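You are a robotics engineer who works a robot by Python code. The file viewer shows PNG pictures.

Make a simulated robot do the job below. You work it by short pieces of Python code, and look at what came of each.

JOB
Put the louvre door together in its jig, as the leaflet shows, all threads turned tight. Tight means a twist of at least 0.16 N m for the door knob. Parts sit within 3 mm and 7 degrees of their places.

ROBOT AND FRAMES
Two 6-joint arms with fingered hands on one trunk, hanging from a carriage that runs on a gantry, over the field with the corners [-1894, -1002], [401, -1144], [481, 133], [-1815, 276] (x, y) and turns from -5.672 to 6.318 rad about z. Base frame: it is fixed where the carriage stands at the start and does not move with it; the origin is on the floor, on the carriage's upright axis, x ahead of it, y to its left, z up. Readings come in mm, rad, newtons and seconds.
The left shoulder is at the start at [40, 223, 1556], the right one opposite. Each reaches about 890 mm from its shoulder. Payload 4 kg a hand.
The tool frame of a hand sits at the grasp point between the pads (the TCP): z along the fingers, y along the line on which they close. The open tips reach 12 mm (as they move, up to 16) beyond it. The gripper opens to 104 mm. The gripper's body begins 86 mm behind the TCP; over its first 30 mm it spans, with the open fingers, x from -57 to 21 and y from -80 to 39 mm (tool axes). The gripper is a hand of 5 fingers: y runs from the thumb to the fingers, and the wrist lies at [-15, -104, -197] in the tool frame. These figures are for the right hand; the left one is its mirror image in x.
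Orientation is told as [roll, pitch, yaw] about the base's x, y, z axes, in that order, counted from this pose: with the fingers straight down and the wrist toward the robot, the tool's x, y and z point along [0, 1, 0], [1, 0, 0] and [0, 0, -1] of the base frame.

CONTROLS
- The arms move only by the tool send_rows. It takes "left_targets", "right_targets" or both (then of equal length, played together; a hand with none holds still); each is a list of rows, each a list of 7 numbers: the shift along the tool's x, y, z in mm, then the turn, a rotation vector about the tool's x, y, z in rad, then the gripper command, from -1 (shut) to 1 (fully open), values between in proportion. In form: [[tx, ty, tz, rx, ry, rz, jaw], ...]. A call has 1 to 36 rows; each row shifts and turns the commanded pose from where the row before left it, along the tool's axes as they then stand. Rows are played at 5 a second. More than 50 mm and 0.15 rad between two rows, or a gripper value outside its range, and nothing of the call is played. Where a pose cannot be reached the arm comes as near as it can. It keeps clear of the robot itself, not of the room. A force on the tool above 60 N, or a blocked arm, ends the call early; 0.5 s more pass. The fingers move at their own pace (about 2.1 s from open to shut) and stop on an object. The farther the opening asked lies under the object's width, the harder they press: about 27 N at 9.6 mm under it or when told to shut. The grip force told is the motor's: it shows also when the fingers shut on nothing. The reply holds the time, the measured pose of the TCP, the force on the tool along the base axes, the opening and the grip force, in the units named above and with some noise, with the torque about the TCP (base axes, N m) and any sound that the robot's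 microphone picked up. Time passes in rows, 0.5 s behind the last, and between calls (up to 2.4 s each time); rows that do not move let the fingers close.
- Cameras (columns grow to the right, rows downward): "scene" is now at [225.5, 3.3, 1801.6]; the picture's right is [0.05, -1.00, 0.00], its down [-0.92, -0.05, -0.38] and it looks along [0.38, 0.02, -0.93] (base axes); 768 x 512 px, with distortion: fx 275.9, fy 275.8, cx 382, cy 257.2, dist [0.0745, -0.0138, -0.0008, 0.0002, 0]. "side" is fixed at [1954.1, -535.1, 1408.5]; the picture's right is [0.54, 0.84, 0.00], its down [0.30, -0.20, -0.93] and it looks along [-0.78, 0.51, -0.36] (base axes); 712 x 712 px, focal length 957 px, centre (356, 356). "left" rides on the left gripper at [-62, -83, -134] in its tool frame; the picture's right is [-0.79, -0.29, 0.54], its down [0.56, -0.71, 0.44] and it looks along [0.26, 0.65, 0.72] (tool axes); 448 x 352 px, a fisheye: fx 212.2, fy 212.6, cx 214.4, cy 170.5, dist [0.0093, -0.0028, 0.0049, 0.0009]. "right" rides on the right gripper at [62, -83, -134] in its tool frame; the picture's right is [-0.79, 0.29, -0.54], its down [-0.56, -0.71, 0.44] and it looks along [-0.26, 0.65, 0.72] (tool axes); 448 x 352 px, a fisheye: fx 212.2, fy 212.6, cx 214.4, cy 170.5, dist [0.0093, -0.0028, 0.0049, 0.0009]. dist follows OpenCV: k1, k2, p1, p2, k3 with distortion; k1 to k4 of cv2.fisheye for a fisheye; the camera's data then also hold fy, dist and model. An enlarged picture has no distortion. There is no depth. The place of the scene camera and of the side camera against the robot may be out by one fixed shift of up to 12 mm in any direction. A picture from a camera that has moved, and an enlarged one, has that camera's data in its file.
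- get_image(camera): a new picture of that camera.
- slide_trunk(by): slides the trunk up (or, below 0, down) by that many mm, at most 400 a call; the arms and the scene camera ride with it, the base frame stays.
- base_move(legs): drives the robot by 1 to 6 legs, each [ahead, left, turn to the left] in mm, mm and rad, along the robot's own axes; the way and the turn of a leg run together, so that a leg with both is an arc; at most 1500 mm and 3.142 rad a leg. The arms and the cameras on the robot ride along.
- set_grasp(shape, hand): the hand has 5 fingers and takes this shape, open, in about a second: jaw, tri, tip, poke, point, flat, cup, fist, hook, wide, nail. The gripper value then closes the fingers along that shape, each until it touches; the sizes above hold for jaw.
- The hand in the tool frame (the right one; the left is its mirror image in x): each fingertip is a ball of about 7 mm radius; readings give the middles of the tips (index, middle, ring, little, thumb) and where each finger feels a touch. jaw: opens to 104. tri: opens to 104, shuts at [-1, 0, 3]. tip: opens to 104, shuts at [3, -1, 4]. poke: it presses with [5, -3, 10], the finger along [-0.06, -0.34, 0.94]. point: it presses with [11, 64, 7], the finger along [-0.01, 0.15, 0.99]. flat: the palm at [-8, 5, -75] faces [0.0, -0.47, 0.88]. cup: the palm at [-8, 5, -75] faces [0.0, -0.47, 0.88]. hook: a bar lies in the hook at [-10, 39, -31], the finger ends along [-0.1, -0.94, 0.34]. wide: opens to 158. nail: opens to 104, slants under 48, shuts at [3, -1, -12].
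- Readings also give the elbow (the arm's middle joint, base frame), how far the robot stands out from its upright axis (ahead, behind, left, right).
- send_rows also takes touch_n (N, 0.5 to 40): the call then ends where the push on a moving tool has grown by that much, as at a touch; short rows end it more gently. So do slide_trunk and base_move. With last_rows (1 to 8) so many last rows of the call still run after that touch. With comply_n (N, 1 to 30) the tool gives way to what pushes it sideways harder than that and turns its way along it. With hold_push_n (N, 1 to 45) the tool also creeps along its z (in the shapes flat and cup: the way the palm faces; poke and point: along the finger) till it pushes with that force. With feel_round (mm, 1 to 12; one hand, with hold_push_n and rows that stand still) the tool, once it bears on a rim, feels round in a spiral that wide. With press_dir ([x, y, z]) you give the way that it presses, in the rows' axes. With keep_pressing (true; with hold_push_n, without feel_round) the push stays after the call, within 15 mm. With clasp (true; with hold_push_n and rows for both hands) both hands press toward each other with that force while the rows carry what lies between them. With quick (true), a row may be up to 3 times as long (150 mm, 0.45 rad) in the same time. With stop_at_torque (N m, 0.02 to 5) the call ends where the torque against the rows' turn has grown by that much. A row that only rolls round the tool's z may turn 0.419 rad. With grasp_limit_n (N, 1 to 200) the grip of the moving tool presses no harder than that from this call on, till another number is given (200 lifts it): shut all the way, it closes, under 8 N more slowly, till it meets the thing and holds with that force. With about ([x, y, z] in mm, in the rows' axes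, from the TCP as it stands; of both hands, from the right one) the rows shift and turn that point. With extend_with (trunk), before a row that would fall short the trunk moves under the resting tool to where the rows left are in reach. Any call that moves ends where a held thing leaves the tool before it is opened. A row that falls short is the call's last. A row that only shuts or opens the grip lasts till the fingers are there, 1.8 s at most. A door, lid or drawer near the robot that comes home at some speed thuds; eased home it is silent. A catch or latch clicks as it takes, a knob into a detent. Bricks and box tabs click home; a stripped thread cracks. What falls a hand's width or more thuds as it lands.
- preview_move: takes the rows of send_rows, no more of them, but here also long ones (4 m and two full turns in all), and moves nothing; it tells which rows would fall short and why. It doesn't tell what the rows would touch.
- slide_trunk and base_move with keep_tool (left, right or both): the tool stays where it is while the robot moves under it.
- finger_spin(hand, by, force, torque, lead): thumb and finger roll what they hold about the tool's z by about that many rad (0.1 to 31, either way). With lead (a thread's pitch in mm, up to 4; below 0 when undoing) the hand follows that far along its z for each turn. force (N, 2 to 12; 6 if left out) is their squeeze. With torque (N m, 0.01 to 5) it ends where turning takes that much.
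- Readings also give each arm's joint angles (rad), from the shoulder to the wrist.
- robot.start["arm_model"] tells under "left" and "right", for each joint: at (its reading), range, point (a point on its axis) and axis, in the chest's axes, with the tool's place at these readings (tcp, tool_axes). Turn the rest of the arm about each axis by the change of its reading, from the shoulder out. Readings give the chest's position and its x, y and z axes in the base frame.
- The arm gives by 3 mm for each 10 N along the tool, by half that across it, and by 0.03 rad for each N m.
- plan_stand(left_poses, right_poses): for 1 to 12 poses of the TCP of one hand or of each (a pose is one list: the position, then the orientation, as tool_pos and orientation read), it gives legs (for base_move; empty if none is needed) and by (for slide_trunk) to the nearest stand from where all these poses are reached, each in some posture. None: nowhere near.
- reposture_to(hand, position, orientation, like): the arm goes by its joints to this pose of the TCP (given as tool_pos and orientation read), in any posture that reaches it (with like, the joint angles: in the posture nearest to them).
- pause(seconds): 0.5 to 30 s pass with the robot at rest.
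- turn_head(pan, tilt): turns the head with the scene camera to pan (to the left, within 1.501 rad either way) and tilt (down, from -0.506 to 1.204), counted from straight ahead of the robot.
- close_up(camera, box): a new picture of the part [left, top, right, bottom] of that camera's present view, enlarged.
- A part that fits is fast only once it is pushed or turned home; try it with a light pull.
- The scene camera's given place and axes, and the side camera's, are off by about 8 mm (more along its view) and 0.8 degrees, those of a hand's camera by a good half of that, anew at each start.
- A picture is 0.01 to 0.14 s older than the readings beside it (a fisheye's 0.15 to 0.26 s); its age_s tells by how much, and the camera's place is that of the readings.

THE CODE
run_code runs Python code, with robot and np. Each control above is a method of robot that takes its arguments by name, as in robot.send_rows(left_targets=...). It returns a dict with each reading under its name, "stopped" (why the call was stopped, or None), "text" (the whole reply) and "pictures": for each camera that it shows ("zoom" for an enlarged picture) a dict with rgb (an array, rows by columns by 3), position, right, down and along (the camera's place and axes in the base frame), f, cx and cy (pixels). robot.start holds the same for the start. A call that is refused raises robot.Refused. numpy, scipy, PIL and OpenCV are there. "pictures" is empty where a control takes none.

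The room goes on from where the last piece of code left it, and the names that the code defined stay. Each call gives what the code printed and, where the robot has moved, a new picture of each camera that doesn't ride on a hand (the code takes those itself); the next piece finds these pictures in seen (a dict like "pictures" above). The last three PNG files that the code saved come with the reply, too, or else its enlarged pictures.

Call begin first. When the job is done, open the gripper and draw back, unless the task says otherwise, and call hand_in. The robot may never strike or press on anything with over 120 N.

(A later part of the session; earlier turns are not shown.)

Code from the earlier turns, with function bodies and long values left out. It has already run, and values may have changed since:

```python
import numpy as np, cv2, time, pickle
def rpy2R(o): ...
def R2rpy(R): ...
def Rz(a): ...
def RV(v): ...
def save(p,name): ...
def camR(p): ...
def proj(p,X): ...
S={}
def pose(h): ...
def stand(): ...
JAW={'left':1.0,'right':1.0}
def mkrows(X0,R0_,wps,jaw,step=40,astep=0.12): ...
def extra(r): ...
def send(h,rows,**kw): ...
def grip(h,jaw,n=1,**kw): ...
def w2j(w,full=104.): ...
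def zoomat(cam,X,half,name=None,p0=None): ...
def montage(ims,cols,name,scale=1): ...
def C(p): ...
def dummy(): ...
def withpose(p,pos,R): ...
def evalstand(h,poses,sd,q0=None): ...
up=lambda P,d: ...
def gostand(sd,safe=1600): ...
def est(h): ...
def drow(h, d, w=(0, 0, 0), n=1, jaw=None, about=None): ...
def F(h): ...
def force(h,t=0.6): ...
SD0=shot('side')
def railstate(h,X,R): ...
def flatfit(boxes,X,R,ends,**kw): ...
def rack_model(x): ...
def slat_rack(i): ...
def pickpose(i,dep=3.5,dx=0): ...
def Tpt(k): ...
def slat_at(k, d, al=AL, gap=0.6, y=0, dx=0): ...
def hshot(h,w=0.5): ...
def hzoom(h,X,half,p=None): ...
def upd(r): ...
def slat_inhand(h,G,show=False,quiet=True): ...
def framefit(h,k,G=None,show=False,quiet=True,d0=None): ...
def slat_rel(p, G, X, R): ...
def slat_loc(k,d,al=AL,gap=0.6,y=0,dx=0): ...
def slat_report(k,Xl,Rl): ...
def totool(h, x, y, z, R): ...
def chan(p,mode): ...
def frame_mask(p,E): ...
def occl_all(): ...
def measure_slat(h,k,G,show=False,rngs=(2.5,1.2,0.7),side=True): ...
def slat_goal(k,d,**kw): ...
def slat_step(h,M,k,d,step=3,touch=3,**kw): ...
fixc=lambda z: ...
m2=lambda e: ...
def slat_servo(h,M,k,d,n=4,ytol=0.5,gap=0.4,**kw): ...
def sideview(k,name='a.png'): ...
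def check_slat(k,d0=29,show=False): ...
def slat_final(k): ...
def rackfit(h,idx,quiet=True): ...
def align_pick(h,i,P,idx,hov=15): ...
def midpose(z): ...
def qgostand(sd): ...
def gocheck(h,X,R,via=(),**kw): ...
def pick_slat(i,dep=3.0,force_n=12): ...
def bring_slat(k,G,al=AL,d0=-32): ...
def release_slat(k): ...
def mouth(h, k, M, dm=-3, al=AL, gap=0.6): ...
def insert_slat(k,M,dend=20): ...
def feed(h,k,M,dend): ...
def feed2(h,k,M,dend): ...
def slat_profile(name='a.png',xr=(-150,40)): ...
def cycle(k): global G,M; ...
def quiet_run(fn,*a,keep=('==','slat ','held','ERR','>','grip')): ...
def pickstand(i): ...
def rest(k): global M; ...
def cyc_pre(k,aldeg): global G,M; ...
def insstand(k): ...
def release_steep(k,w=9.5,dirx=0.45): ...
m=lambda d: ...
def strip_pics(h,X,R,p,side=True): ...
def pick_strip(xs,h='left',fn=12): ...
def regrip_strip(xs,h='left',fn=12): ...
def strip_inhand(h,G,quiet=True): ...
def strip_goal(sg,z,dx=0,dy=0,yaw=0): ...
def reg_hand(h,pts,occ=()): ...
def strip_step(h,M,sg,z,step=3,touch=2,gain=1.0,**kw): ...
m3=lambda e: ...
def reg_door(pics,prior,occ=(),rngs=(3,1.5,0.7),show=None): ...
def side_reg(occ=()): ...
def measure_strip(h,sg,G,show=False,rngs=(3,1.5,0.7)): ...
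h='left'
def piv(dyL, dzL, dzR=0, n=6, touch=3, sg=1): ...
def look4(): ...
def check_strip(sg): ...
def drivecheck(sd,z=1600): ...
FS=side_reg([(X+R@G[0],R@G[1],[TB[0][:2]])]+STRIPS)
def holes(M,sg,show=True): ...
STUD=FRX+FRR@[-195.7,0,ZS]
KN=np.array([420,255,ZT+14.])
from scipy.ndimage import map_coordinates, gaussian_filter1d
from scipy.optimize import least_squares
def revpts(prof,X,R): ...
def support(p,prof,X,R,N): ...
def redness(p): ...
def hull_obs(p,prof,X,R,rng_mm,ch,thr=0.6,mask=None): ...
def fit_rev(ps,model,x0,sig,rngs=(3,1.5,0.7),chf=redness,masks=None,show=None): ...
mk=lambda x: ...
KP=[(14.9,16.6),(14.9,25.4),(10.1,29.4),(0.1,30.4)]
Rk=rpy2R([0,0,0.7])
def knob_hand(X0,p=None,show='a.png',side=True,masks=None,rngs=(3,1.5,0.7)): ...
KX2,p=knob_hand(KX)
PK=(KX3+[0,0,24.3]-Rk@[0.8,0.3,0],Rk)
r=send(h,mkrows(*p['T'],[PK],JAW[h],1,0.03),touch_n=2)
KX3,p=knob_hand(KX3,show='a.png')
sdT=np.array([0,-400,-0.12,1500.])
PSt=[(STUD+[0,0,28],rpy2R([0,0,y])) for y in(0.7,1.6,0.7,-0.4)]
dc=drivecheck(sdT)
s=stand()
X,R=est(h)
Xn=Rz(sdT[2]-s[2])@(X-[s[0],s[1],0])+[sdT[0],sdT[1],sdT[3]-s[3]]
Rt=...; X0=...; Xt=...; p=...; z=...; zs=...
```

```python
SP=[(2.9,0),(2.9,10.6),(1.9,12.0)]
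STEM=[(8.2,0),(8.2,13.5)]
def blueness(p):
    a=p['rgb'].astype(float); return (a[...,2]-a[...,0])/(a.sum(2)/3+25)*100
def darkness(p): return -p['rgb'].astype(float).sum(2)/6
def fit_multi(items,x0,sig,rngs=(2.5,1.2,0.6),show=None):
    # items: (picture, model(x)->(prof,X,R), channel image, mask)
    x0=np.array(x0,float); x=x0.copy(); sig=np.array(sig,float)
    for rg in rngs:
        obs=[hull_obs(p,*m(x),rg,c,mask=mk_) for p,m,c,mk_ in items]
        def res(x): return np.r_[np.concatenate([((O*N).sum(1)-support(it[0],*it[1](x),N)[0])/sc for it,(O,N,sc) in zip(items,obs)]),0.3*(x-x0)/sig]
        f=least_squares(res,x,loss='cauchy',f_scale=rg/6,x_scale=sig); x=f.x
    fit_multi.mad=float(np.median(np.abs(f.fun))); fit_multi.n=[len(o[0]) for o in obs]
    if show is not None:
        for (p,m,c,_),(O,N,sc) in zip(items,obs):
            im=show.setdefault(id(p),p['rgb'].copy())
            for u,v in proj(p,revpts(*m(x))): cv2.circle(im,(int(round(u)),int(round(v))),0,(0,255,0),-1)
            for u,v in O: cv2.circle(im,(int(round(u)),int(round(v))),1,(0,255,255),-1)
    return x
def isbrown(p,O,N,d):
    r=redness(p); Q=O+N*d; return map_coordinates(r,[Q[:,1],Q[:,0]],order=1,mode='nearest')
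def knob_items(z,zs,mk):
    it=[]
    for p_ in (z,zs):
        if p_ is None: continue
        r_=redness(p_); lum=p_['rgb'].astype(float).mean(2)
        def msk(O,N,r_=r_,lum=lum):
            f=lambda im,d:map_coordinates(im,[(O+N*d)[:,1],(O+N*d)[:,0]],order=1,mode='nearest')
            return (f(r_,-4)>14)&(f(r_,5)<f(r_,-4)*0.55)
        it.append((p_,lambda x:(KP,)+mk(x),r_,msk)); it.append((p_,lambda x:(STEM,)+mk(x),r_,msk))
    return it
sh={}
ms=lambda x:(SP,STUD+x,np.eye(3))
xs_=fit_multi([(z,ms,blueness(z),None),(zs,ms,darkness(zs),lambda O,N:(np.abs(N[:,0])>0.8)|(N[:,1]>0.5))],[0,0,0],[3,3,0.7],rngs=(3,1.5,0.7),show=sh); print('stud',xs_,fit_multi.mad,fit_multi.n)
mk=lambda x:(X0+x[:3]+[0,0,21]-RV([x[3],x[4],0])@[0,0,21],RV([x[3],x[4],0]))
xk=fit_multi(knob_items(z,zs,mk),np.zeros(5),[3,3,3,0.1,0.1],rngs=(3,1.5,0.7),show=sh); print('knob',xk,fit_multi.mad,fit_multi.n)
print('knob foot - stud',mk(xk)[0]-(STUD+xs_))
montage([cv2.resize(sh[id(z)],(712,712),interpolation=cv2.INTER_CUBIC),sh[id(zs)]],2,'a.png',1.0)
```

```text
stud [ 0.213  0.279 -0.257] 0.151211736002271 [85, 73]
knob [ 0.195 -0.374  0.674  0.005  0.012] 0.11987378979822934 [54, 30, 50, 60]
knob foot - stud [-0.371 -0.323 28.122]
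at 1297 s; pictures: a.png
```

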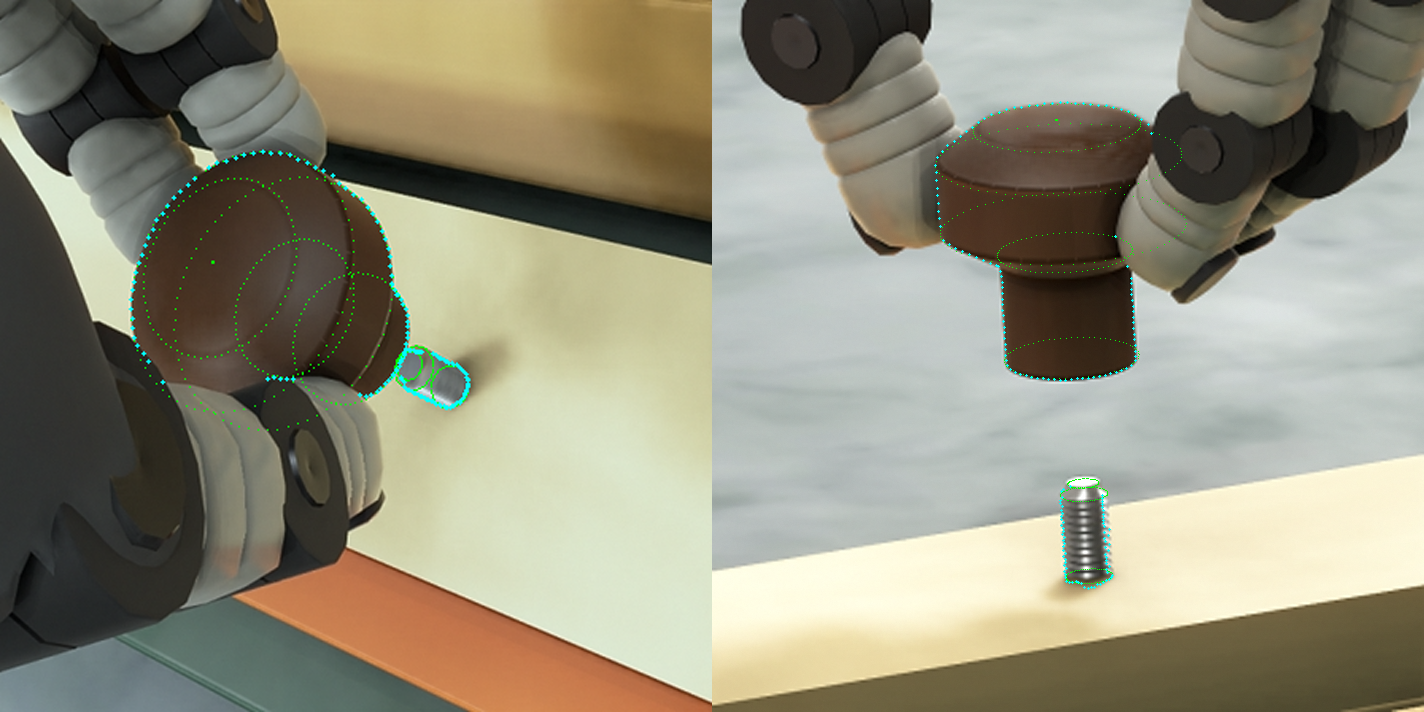

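```python
SX=STUD+xs_
GK=(Rt.T@(mk(xk)[0]-Xt),Rt.T@mk(xk)[1])
def measure_knob(GK,show='a.png',free=False,X0=None,rngs=(2.5,1.2,0.6),reg=True):
    p=hshot(h); Xt,Rt=p['T']
    if X0 is None: X0,R0k=Xt+Rt@GK[0],Rt@GK[1]
    else: R0k=np.eye(3)
    z=hzoom(h,X0+[0,0,8],44,p); zs=FS(C(zoomat('side',X0+[0,0,8],22,p0=C(SD0)))); sh={}
    d=np.zeros(3)
    if reg and X0[2]-SX[2]>9:
        r_=redness(z)
        def msk(O,N):
            f=lambda im,d:map_coordinates(im,[(O+N*d)[:,1],(O+N*d)[:,0]],order=1,mode='nearest')
            return (f(r_,-3)<2)&(f(r_,4)<13)&(f(blueness(z),4)<-12)
        try:
            x=fit_multi([(z,lambda x:(SP,SX+[x[0],x[1],0],np.eye(3)),blueness(z),msk)],[0,0],[0.8,0.8],rngs=(1.8,1,0.6),show=sh)
            if fit_multi.n[0]>15: d=np.r_[-x,0]
        except Exception as e: print(e)
    im0=sh.get(id(z)); z2=withpose(z,z['position']+d,camR(z)); Xt=Xt+d; X0=X0+(d if GK is not None else 0); sh={}
    if im0 is not None: sh[id(z2)]=im0
    mk=lambda x:(X0+x[:3]+R0k@[0,0,21]-RV([x[3],x[4],0])@R0k@[0,0,21],RV([x[3],x[4],0])@R0k)
    x=fit_multi(knob_items(z2,zs,mk),np.zeros(5),[2,2,2,0.06,0.06],rngs=rngs,show=sh)
    X,R=mk(x)
    print('  [cam %s slip %s %s n %s] foot-stud %s tilt %s deg F %s'%(np.round(d[:2],1),np.round(x[:3],1),np.round(x[3:]*1000),fit_multi.n,np.round(X-SX,2),np.round(np.degrees(R[:2,2]),1),np.round(F(h),1)))
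    if show: montage([cv2.resize(sh[id(z2)],(712,712),interpolation=cv2.INTER_CUBIC),sh[id(zs)]],2,show,0.85)
    return dict(G=(Rt.T@(X-Xt),Rt.T@R),X=X,R=R,T=(Xt,Rt))
def knob_step(K,zf,step=2,touch=2,tilt=True,**kw):
    Xt,Rt=K['T']; a=K['R'][:,2]; Rc=RV(np.cross(a,[0,0,1])) if tilt else np.eye(3)
    Rn=Rc@Rt; Xn=SX+[0,0,zf]-Rn@K['G'][0]
    r=send(h,mkrows(Xt,Rt,[(Xn,Rn)],JAW[h],step,0.02),touch_n=touch,**kw)
    if r['stopped']: print('  >',r['stopped'][:60])
K=measure_knob(GK,show=None)
knob_step(K,16); K=measure_knob(K['G'])
```

```text
[cam [-0.1 -0.2] slip [-0. -0.  0.] [1. 1.] n [53, 28, 50, 61]] foot-stud [-0.48 -0.65 28.06] tilt [ 0.8 -0.3] deg F [ 0.7  0.  -0.1]
  [cam [0. 0.] slip [ 0.3 -0.  -1.1] [42. -0.] n [57, 27, 48, 50]] foot-stud [-0.25  2.47 16.48] tilt [ 0.3 -2.7] deg F [ 0.1 -0.2  0. ]
at 1300 s; pictures: scene, side, a.png
```

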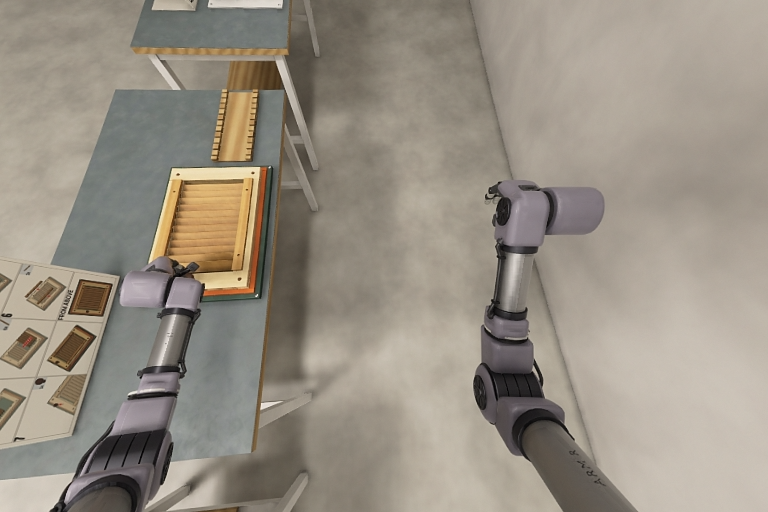

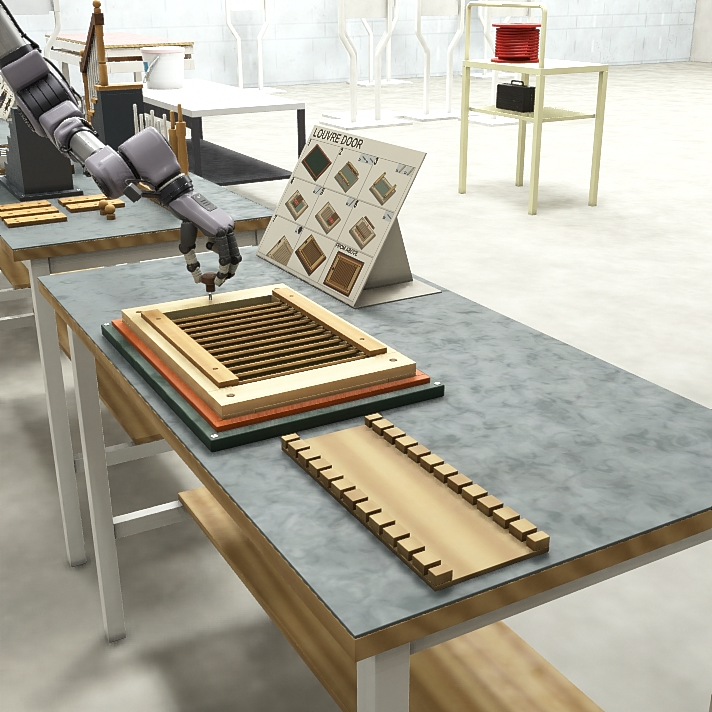

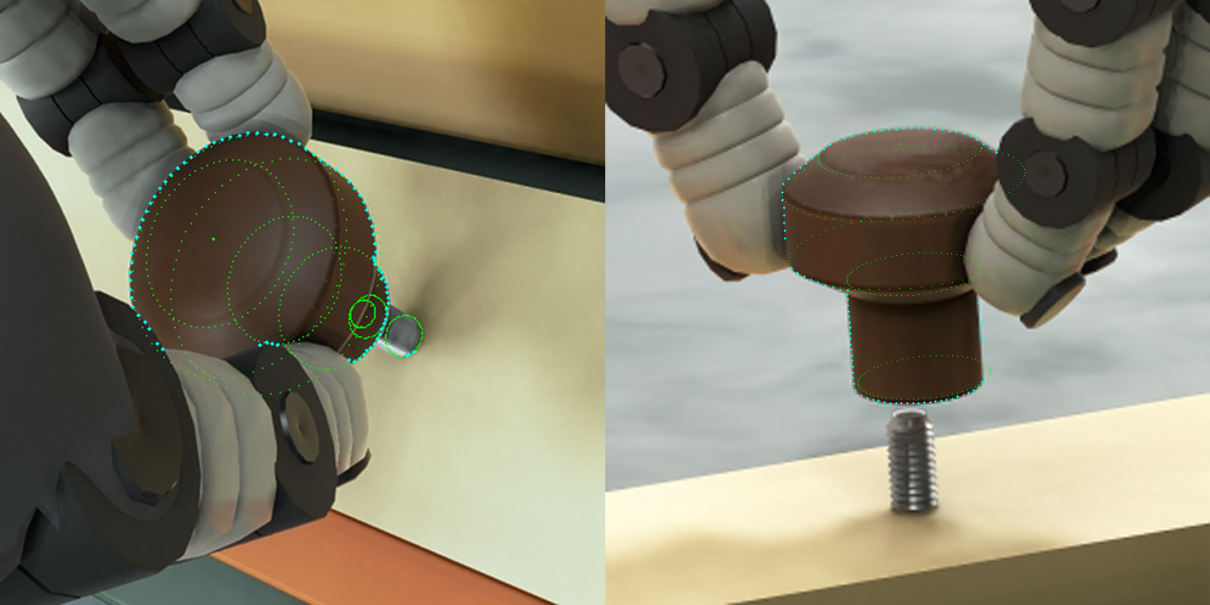

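```python
def measure_knob(GK,show='a.png',X0=None,rngs=(3.5,2,1.2,0.6),stud=True):
    p=hshot(h); Xt,Rt=p['T']
    if X0 is None: X0,R0k=Xt+Rt@GK[0],Rt@GK[1]
    else: R0k=np.eye(3)
    z=hzoom(h,X0+[0,0,8],44,p); zs=FS(C(zoomat('side',X0+[0,0,8],22,p0=C(SD0)))); sh={}
    # x: knob (hand-camera frame) shift 3, tilt 2, camera shift 3
    mkh=lambda x:(X0+x[:3]+R0k@[0,0,21]-RV([x[3],x[4],0])@R0k@[0,0,21],RV([x[3],x[4],0])@R0k)
    mks=lambda x:(mkh(x)[0]+x[5:8],mkh(x)[1])
    it=knob_items(z,None,mkh)+knob_items(None,zs,mks)
    if stud and X0[2]-SX[2]>10:
        b_=blueness(z); r_=redness(z)
        def msk(O,N):
            f=lambda im,d:map_coordinates(im,[(O+N*d)[:,1],(O+N*d)[:,0]],order=1,mode='nearest')
            return (f(b_,-3)>-9)&(f(r_,4)<14)&(f(b_,4)<f(b_,-3)-8)
        it.append((z,lambda x:(SP,SX-x[5:8],np.eye(3)),b_,msk))
    x=fit_multi(it,np.zeros(8),[1,1,1,0.04,0.04,0.7,0.7,0.7],rngs=rngs,show=sh)
    X,R=mks(x); Xt=Xt+x[5:8]
    print('  [cam %s slip %s %s n %s mad %.2f] foot-stud %s tilt %s deg F %s'%(np.round(x[5:],1),np.round(x[:3],1),np.round(x[3:5]*1000),fit_multi.n,fit_multi.mad,np.round(X-SX,2),np.round(np.degrees(R[:2,2]),1),np.round(F(h),1)))
    if show: montage([cv2.resize(sh[id(z)],(712,712),interpolation=cv2.INTER_CUBIC),sh[id(zs)]],2,show,0.85)
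    return dict(G=(Rt.T@(X-Xt),Rt.T@R),X=X,R=R,T=(Xt,Rt))
K=measure_knob(GK)
```

```text
[cam [-0.3 -0.6 -0.3] slip [ 0.6  0.5 -1.1] [10. 23.] n [54, 27, 49, 60, 11] mad 0.07] foot-stud [-0.87  1.73 16.16] tilt [ 1.5 -0.8] deg F [0.4 0.1 0.1]
at 1300 s; pictures: scene, side, a.png
```

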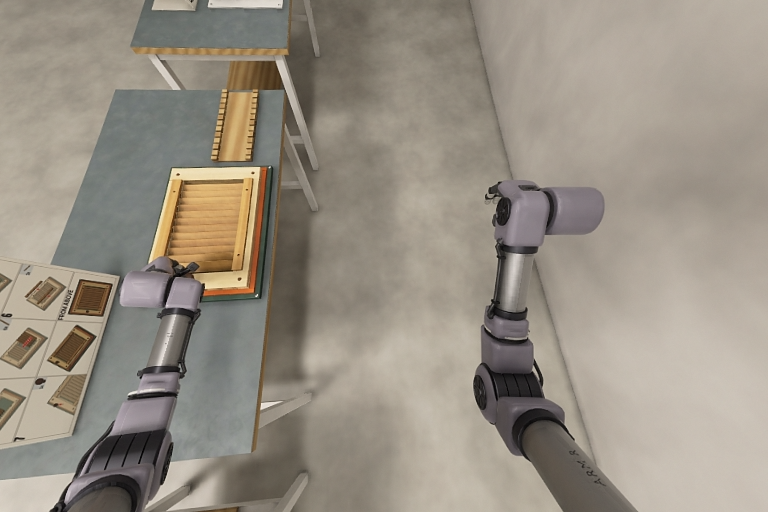

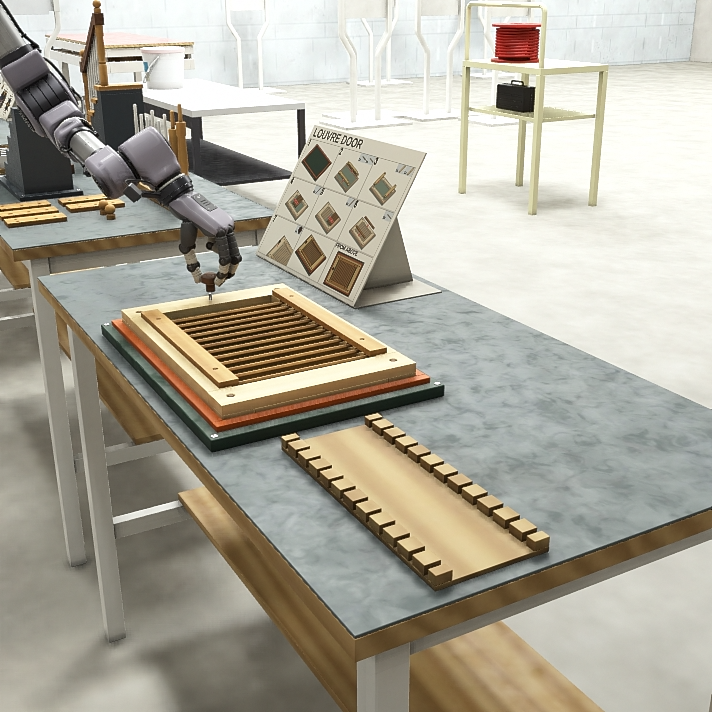

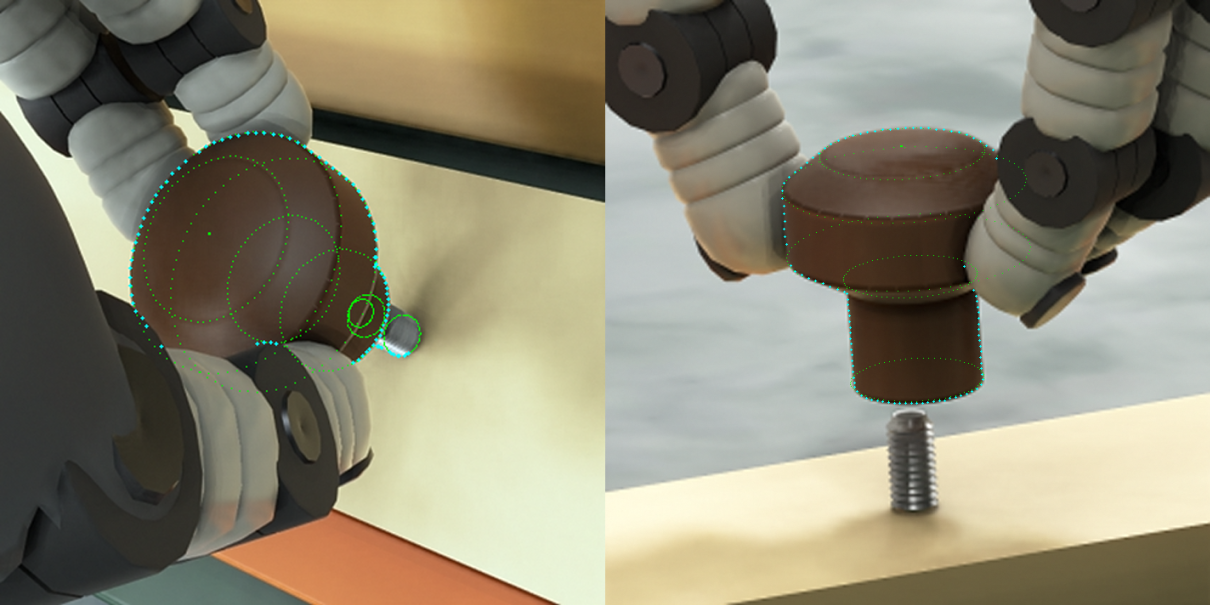

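```python
for i in range(4):
    knob_step(K,15,tilt=False); K=measure_knob(K['G'],show='a.png')
    if np.hypot(*(K['X']-SX)[:2])<0.6: break
```

```text
[cam [-0.3 -0.9  0.3] slip [-0.1 -0.2  0.2] [0. 1.] n [53, 26, 49, 58, 10] mad 0.06] foot-stud [-0.13  0.18 14.62] tilt [ 1.6 -0.8] deg F [-0.1 -0.1 -0.1]
at 1301 s; pictures: scene, side, a.png
```

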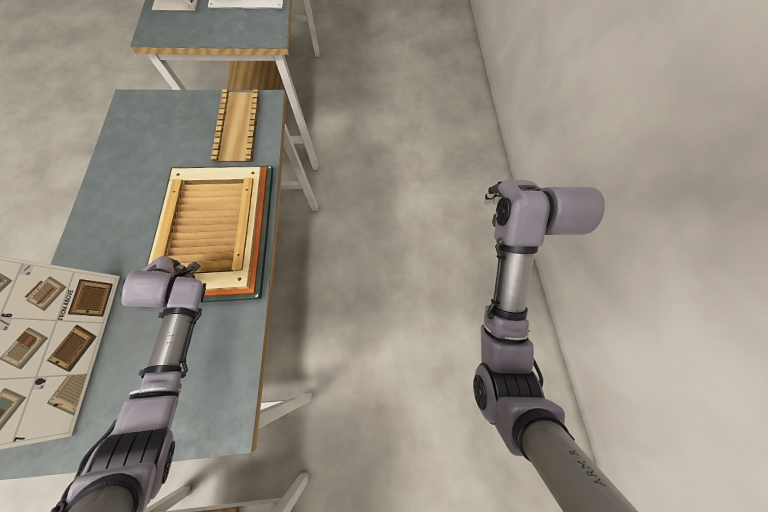

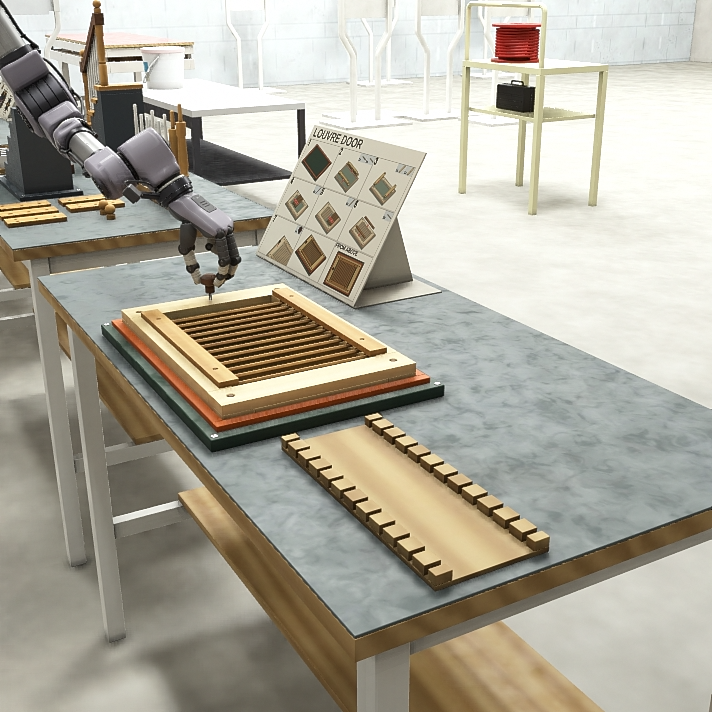

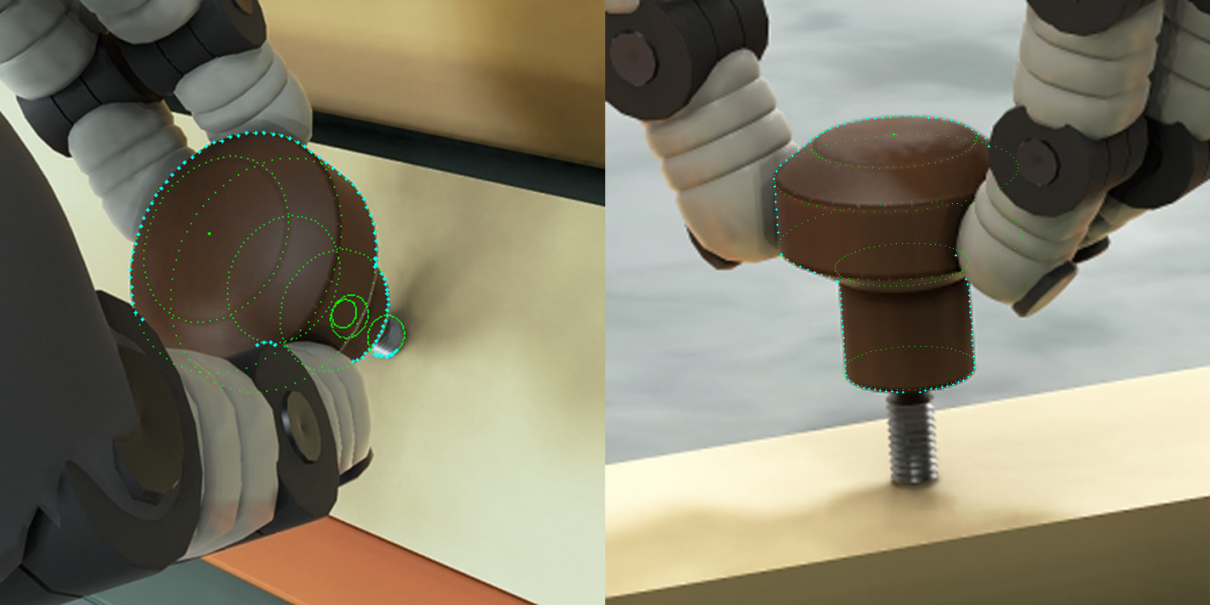

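```python
r=send(h,drow(h,[0,0,-8],n=16),touch_n=1.5); print(r['stopped'],force(h)); print(extra(r))
K=measure_knob(K['G'])
```

```text
None (array([-0.04,  0.08, -0.02]), array([-0.01,  0.01,  0.03]))
left_touch: [[-6.5, 14.1, 4.3], [6.8, 13.0, 3.1], -, -, [0.1, -14.1, 2.8]] | left joints allow a turn about the tool's z of: [1.571, -1.396]
  [cam [-0.2 -0.6  0.3] slip [-0.1  0.5 -0.3] [-1. -2.] n [57, 26, 48, 56] mad 0.07] foot-stud [-0.46 -0.18  7.16] tilt [ 1.5 -0.8] deg F [-0.3 -0.1 -0.2]
at 1306 s; pictures: scene, side, a.png
```

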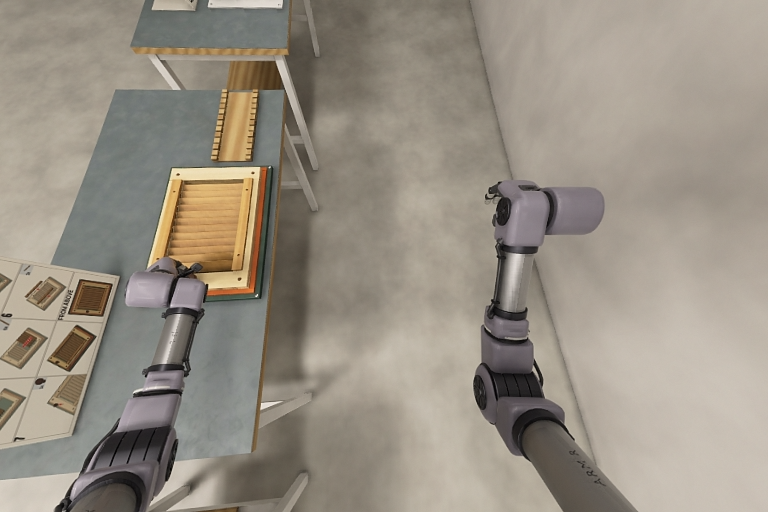

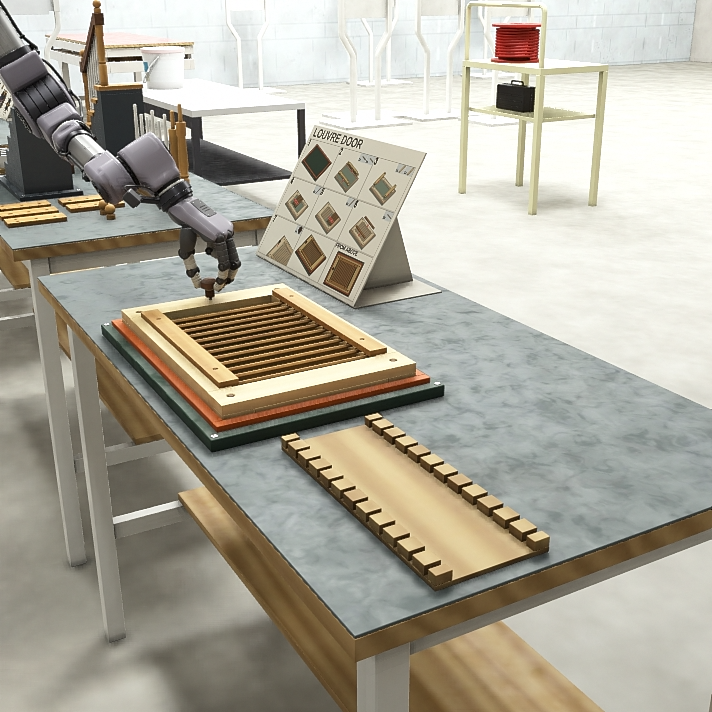

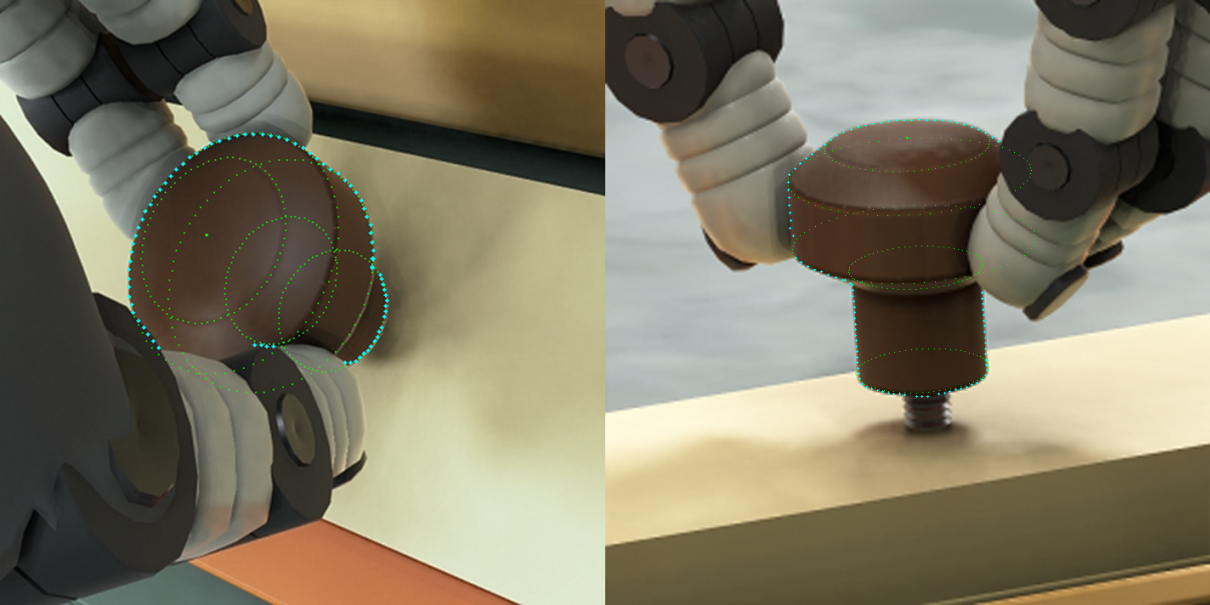

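```python
r=send(h,drow(h,[0.2,0.1,-7],n=14),touch_n=1.5); print(r['stopped'],force(h)); print(extra(r))
K=measure_knob(K['G'])
```

```text
stopped in row 7 (left hand): the force on the tool changed by as much as was asked; the commanded pose now lies on the row's line, as far along as the tool got (array([-1.4 ,  0.66, -0.06]), array([ 0.03,  0.02, -0.01]))
left_touch: [[-6.4, 12.6, 3.9], [6.9, 13.6, 4.3], -, -, [0.2, -15.4, 3.4]] | left joints allow a turn about the tool's z of: [1.571, -1.396] | stopped in row 7 (left hand): the force on the tool changed by as much as was asked; the commanded pose now lies on the row's line, as far along as the tool got
  [cam [-0.7 -0.8  0.7] slip [-0.3 -0.1 -0.1] [ -7. -15.] n [52, 26, 49, 50] mad 0.07] foot-stud [-0.02 -0.18  4.89] tilt [ 0.7 -0.4] deg F [-1.1  0.9 -0.4]
at 1309 s; pictures: scene, side, a.png
```

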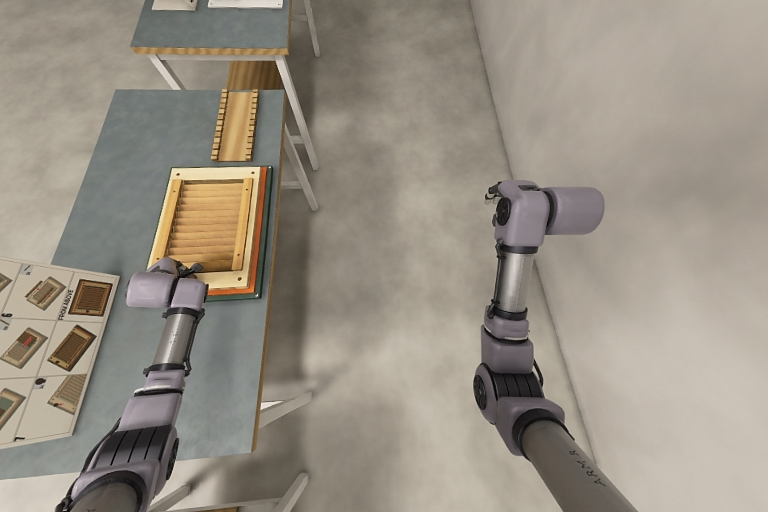

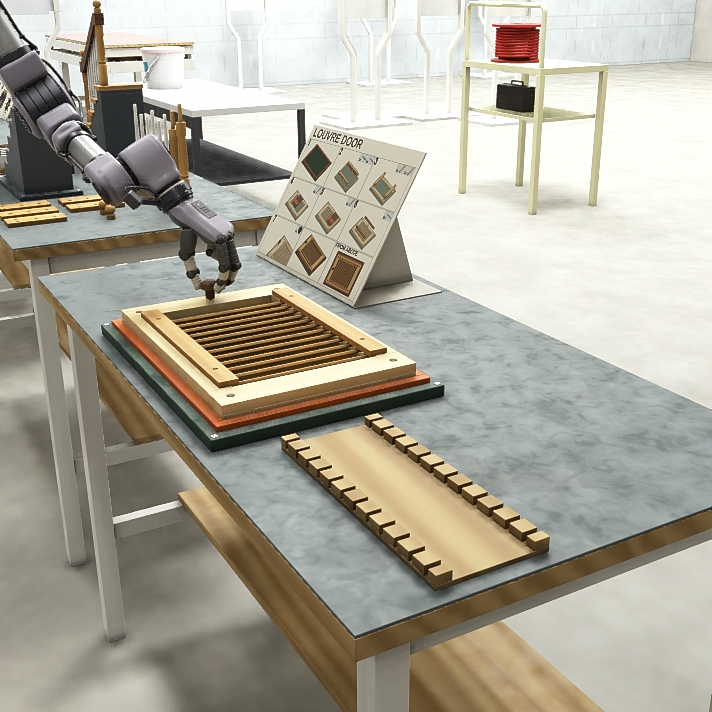

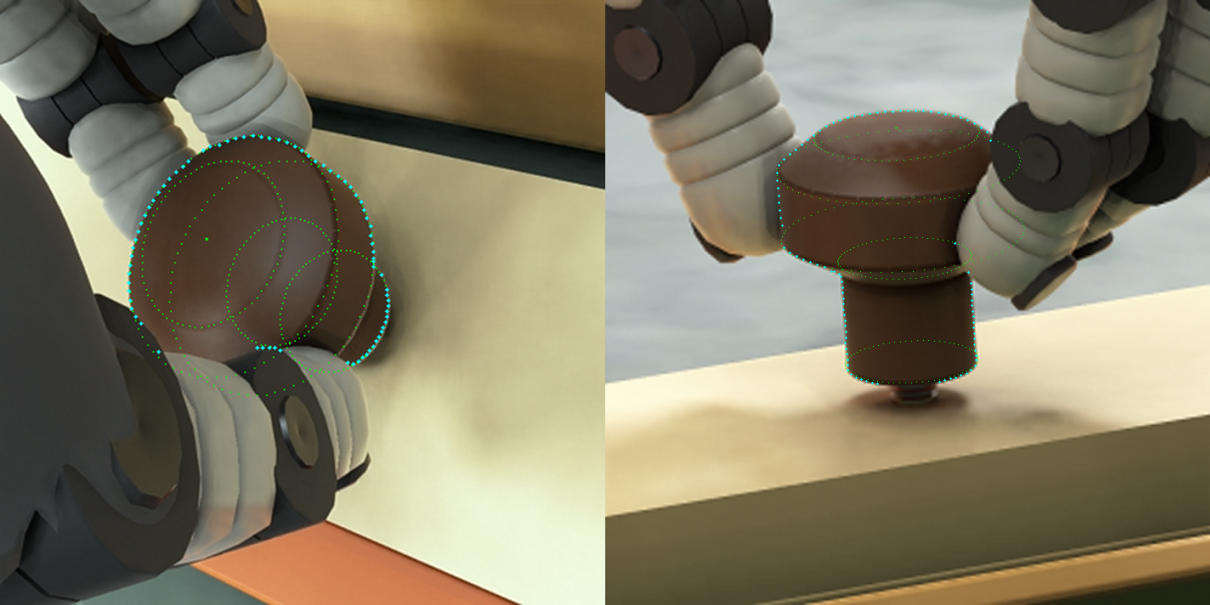

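```python
r=send(h,drow(h,[-0.4,0.2,-3],n=8),touch_n=2.5); print(r['stopped'],force(h))
K=measure_knob(K['G'],show=None)
ab=[float(v) for v in K['G'][0]]; print(ab)
X,R=pose(h); wz=R.T@[0,0,-1.]
print(robot.preview_move(left_targets=[[0,0,0,0,0,1.2,-1]])['text'][:400])
dummy()
```

```text
stopped in row 4 (left hand): the force on the tool changed by as much as was asked; the commanded pose now lies on the row's line, as far along as the tool got (array([-0.24,  0.43,  0.5 ]), array([-0.01, -0.02, -0.06]))
  [cam [-0.4 -0.6  0.4] slip [-0.1 -0.3  0.5] [-0.  0.] n [53, 27, 49, 50] mad 0.07] foot-stud [ 0.12 -0.29  4.93] tilt [ 0.7 -0.4] deg F [ 0.4  1.8 -0.2]
[1.264703149029055, -0.08329997121397635, 24.696570353415048]
every row is in reach
left fingertips at the last pose, as now bent (base frame): [[546.0, 70.0, 931.0], [553.0, 85.0, 931.0], [542.0, 111.0, 1000.0], [547.0, 126.0, 1006.0], [516.0, 94.0, 932.0]]
at 1311 s; pictures: scene, side, a.png
```

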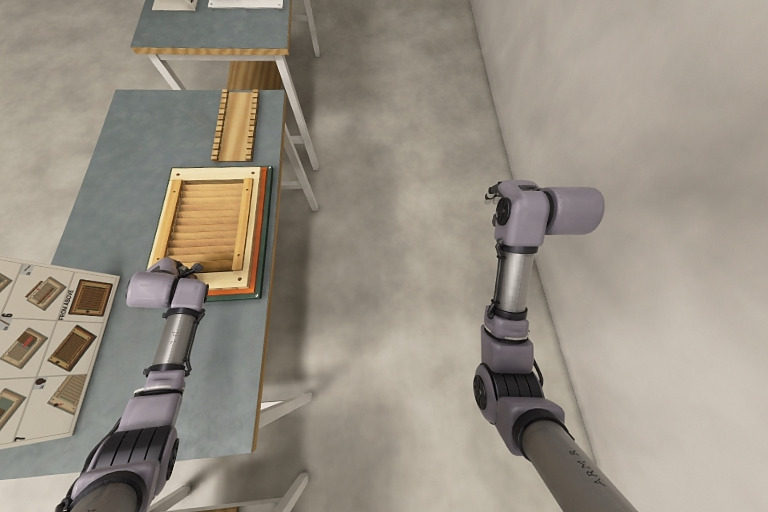

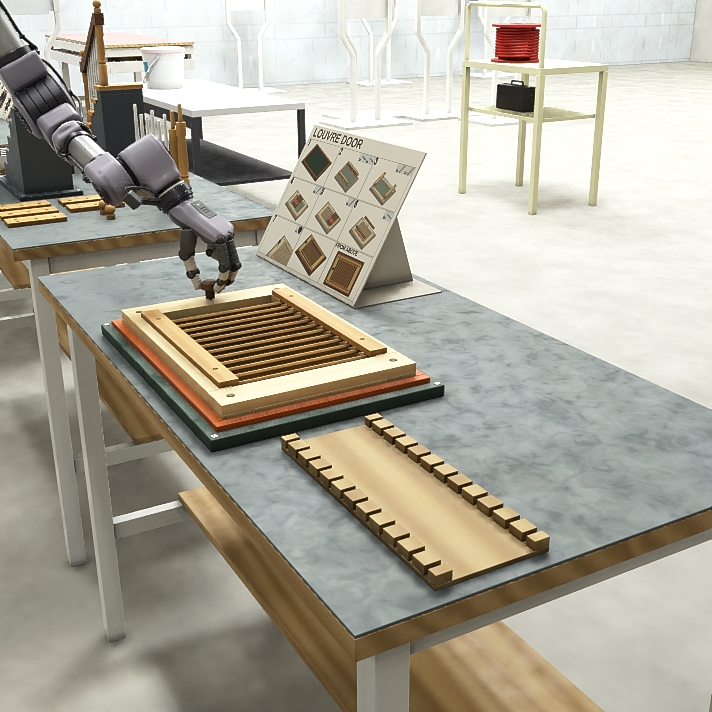

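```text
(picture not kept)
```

```python
for i in range(4):
    r=send(h,[[0,0,0,0,0,0.05,-1]]*6,about=ab,hold_push_n=3,stop_at_torque=0.15)
    f,t=force(h,0.8); print(i,(r['stopped'] or '')[:80],f,t,round(R2rpy(pose(h)[1])[2],2),[k for k in r if 'sound' in k or 'hear' in k])
    if r['stopped'] or np.hypot(f[0],f[1])>6: break
print(r['text'][-600:])
K=measure_knob(K['G'])
```

```text
0  [-0.6   1.82  2.48] [-0.02  0.04  0.01] 0.4 []
1  [-0.79  1.93  3.04] [0.02 0.06 0.04] 0.1 []
2  [1.33 1.63 1.97] [ 0.02  0.02 -0.01] -0.19 []
3  [1.42 0.24 2.2 ] [-0.03  0.03 -0.01] -0.49 []
: 0.0
right_shape: jaw
right_fingertips: [[9.8, 43.0, 4.3], [-9.5, 43.5, 5.0], [-29.2, 42.8, 0.7], [-52.8, 43.1, -13.1], [0.1, -44.2, 3.4]]
right_joint angles: [0.365, -0.007, 0.0, 1.855, -0.003, -1.576, -0.005]
right_elbow: [161.5, -646.0, 1187.9]
left joints allow a turn about the tool's z of: [0.349, -2.618]
trunk travel left (down, up): [-675.0, 125.0]
robot x, y, heading: [2.4, -398.6, -0.118]
stands out: [631.0, 94.0, 658.0, 330.0]
chest position: [-1.0, -401.4, 1502.8]
chest axes: [[0.9922, -0.1245, 0.0003], [0.1245, 0.9922, 0.0003], [-0.0004, -0.0003, 1.0]]
head pan, tilt: [0.0, 1.197]
  [cam [-0.1 -1.3  0.3] slip [ 0.9 -0.3 -0. ] [-3. 15.] n [41, 25, 8, 31] mad 0.06] foot-stud [ 0.73 -1.11  4.55] tilt [ 0.  -0.5] deg F [1.4 0.3 2.7]
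at 1321 s; pictures: scene, side, a.png
```

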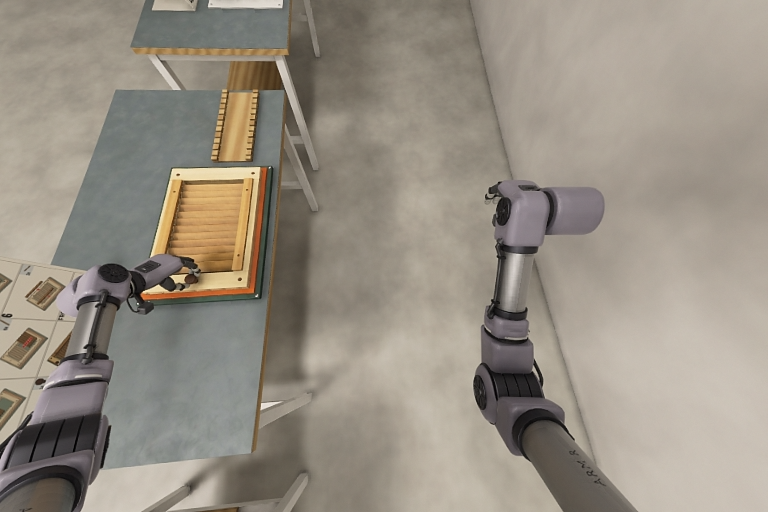

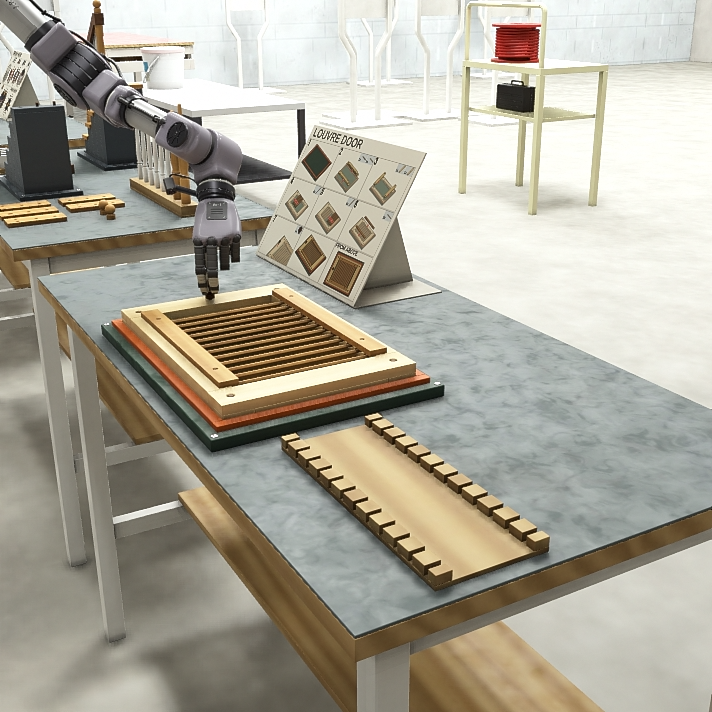

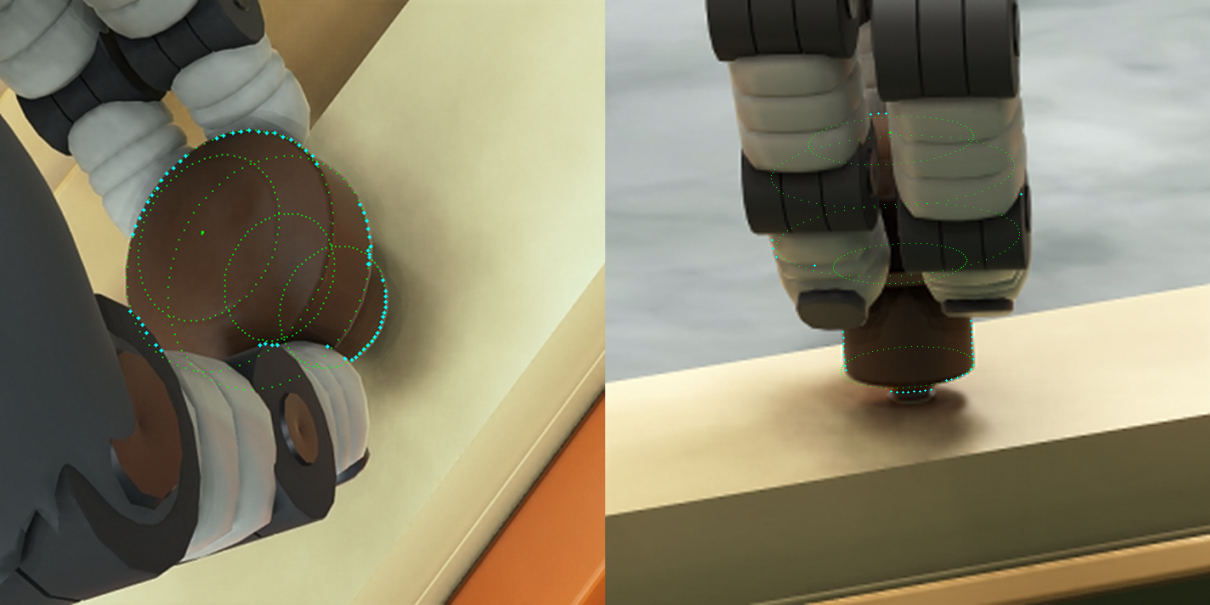

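```python
def yawnow(): return R2rpy(pose(h)[1])[2]
def knob_free(show=None):
    return measure_knob(None,show=show,X0=SX+[0,0,KZ],rngs=(2.5,1.2,0.6),stud=False)
def side_height(show=None):
    zs=FS(C(zoomat('side',SX+[0,0,14],22,p0=C(SD0)))); sh={}
    mk=lambda x:(SX+[0.41*x[1],0.91*x[1],x[0]],np.eye(3))
    x=fit_multi(knob_items(None,zs,mk)[:1],[KZ,0],[2,2],rngs=(2,1,0.5),show=sh)
    if show: save(sh[id(zs)],show)
    return x
def rewind(y1=1.65):
    grip(h,w2j(40),n=2)
    X,R=est(h); Rn=rpy2R([0,0,y1]); Rm=rpy2R([0,0,(y1+R2rpy(R)[2])/2])
    tz=lambda R_:(SX+[0,0,KZ+24.4]-R_@[1.0,0,0],R_)
    r=send(h,mkrows(X,R,[tz(Rm),tz(Rn)],JAW[h],10,0.14),touch_n=4)
    if r['stopped']: raise RuntimeError(r['stopped'])
def recentre():
    K=knob_free(); Xt,Rt=K['T']; g=K['G'][0]; d=g-[1.0,-0.1,24.4]
    if np.linalg.norm(d)>0.8: send(h,[[float(d[0]/2),float(d[1]/2),float(d[2]/2),0,0,0,JAW[h]]]*2)
    return d
def turn(a=2.15,fn=12,tq=0.13,st=0.08,push=2.5):
    grip(h,-1,n=2,grasp_limit_n=fn); f0,t0=force(h,0.5); y0=yawnow(); n=int(round(a/st))
    r=send(h,[[0,0,0,0,0,a/n,-1]]*n,about=ab,hold_push_n=push,stop_at_torque=tq)
    f,t=force(h,0.5); print('  grip F',f0,'w',S[h+'_width'],'turned %.2f'%(y0-yawnow()),(r['stopped'] or '')[:90],'F',f,'T',t, [l for l in r['text'].split('\n') if 'sound' in l or 'heard' in l])
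    return r
KZ=4.7
rewind(); x=side_height(); print('height',x); KZ=x[0]; print(recentre()); r=turn()
rewind(); x=side_height('a.png'); print('height',x); KZ=x[0]
```

```text
height [ 4.734 -0.502]
  [cam [-0.1 -0.7  0.5] slip [-0.5  0.4 -0.6] [ 5. 11.] n [71, 19, 67, 45] mad 0.05] foot-stud [-0.78 -0.19  4.57] tilt [ 0.6 -0.3] deg F [-0.2 -0.2  0.1]
[ 0.753  1.236 -0.489]
  grip F [0.4  0.99 0.23] w 24.3 turned 2.16  F [3.48 0.26 1.16] T [ 0.01 -0.05  0.06] []
height [ 4.436 -0.701]
at 1342 s; pictures: scene, side, a.png
```

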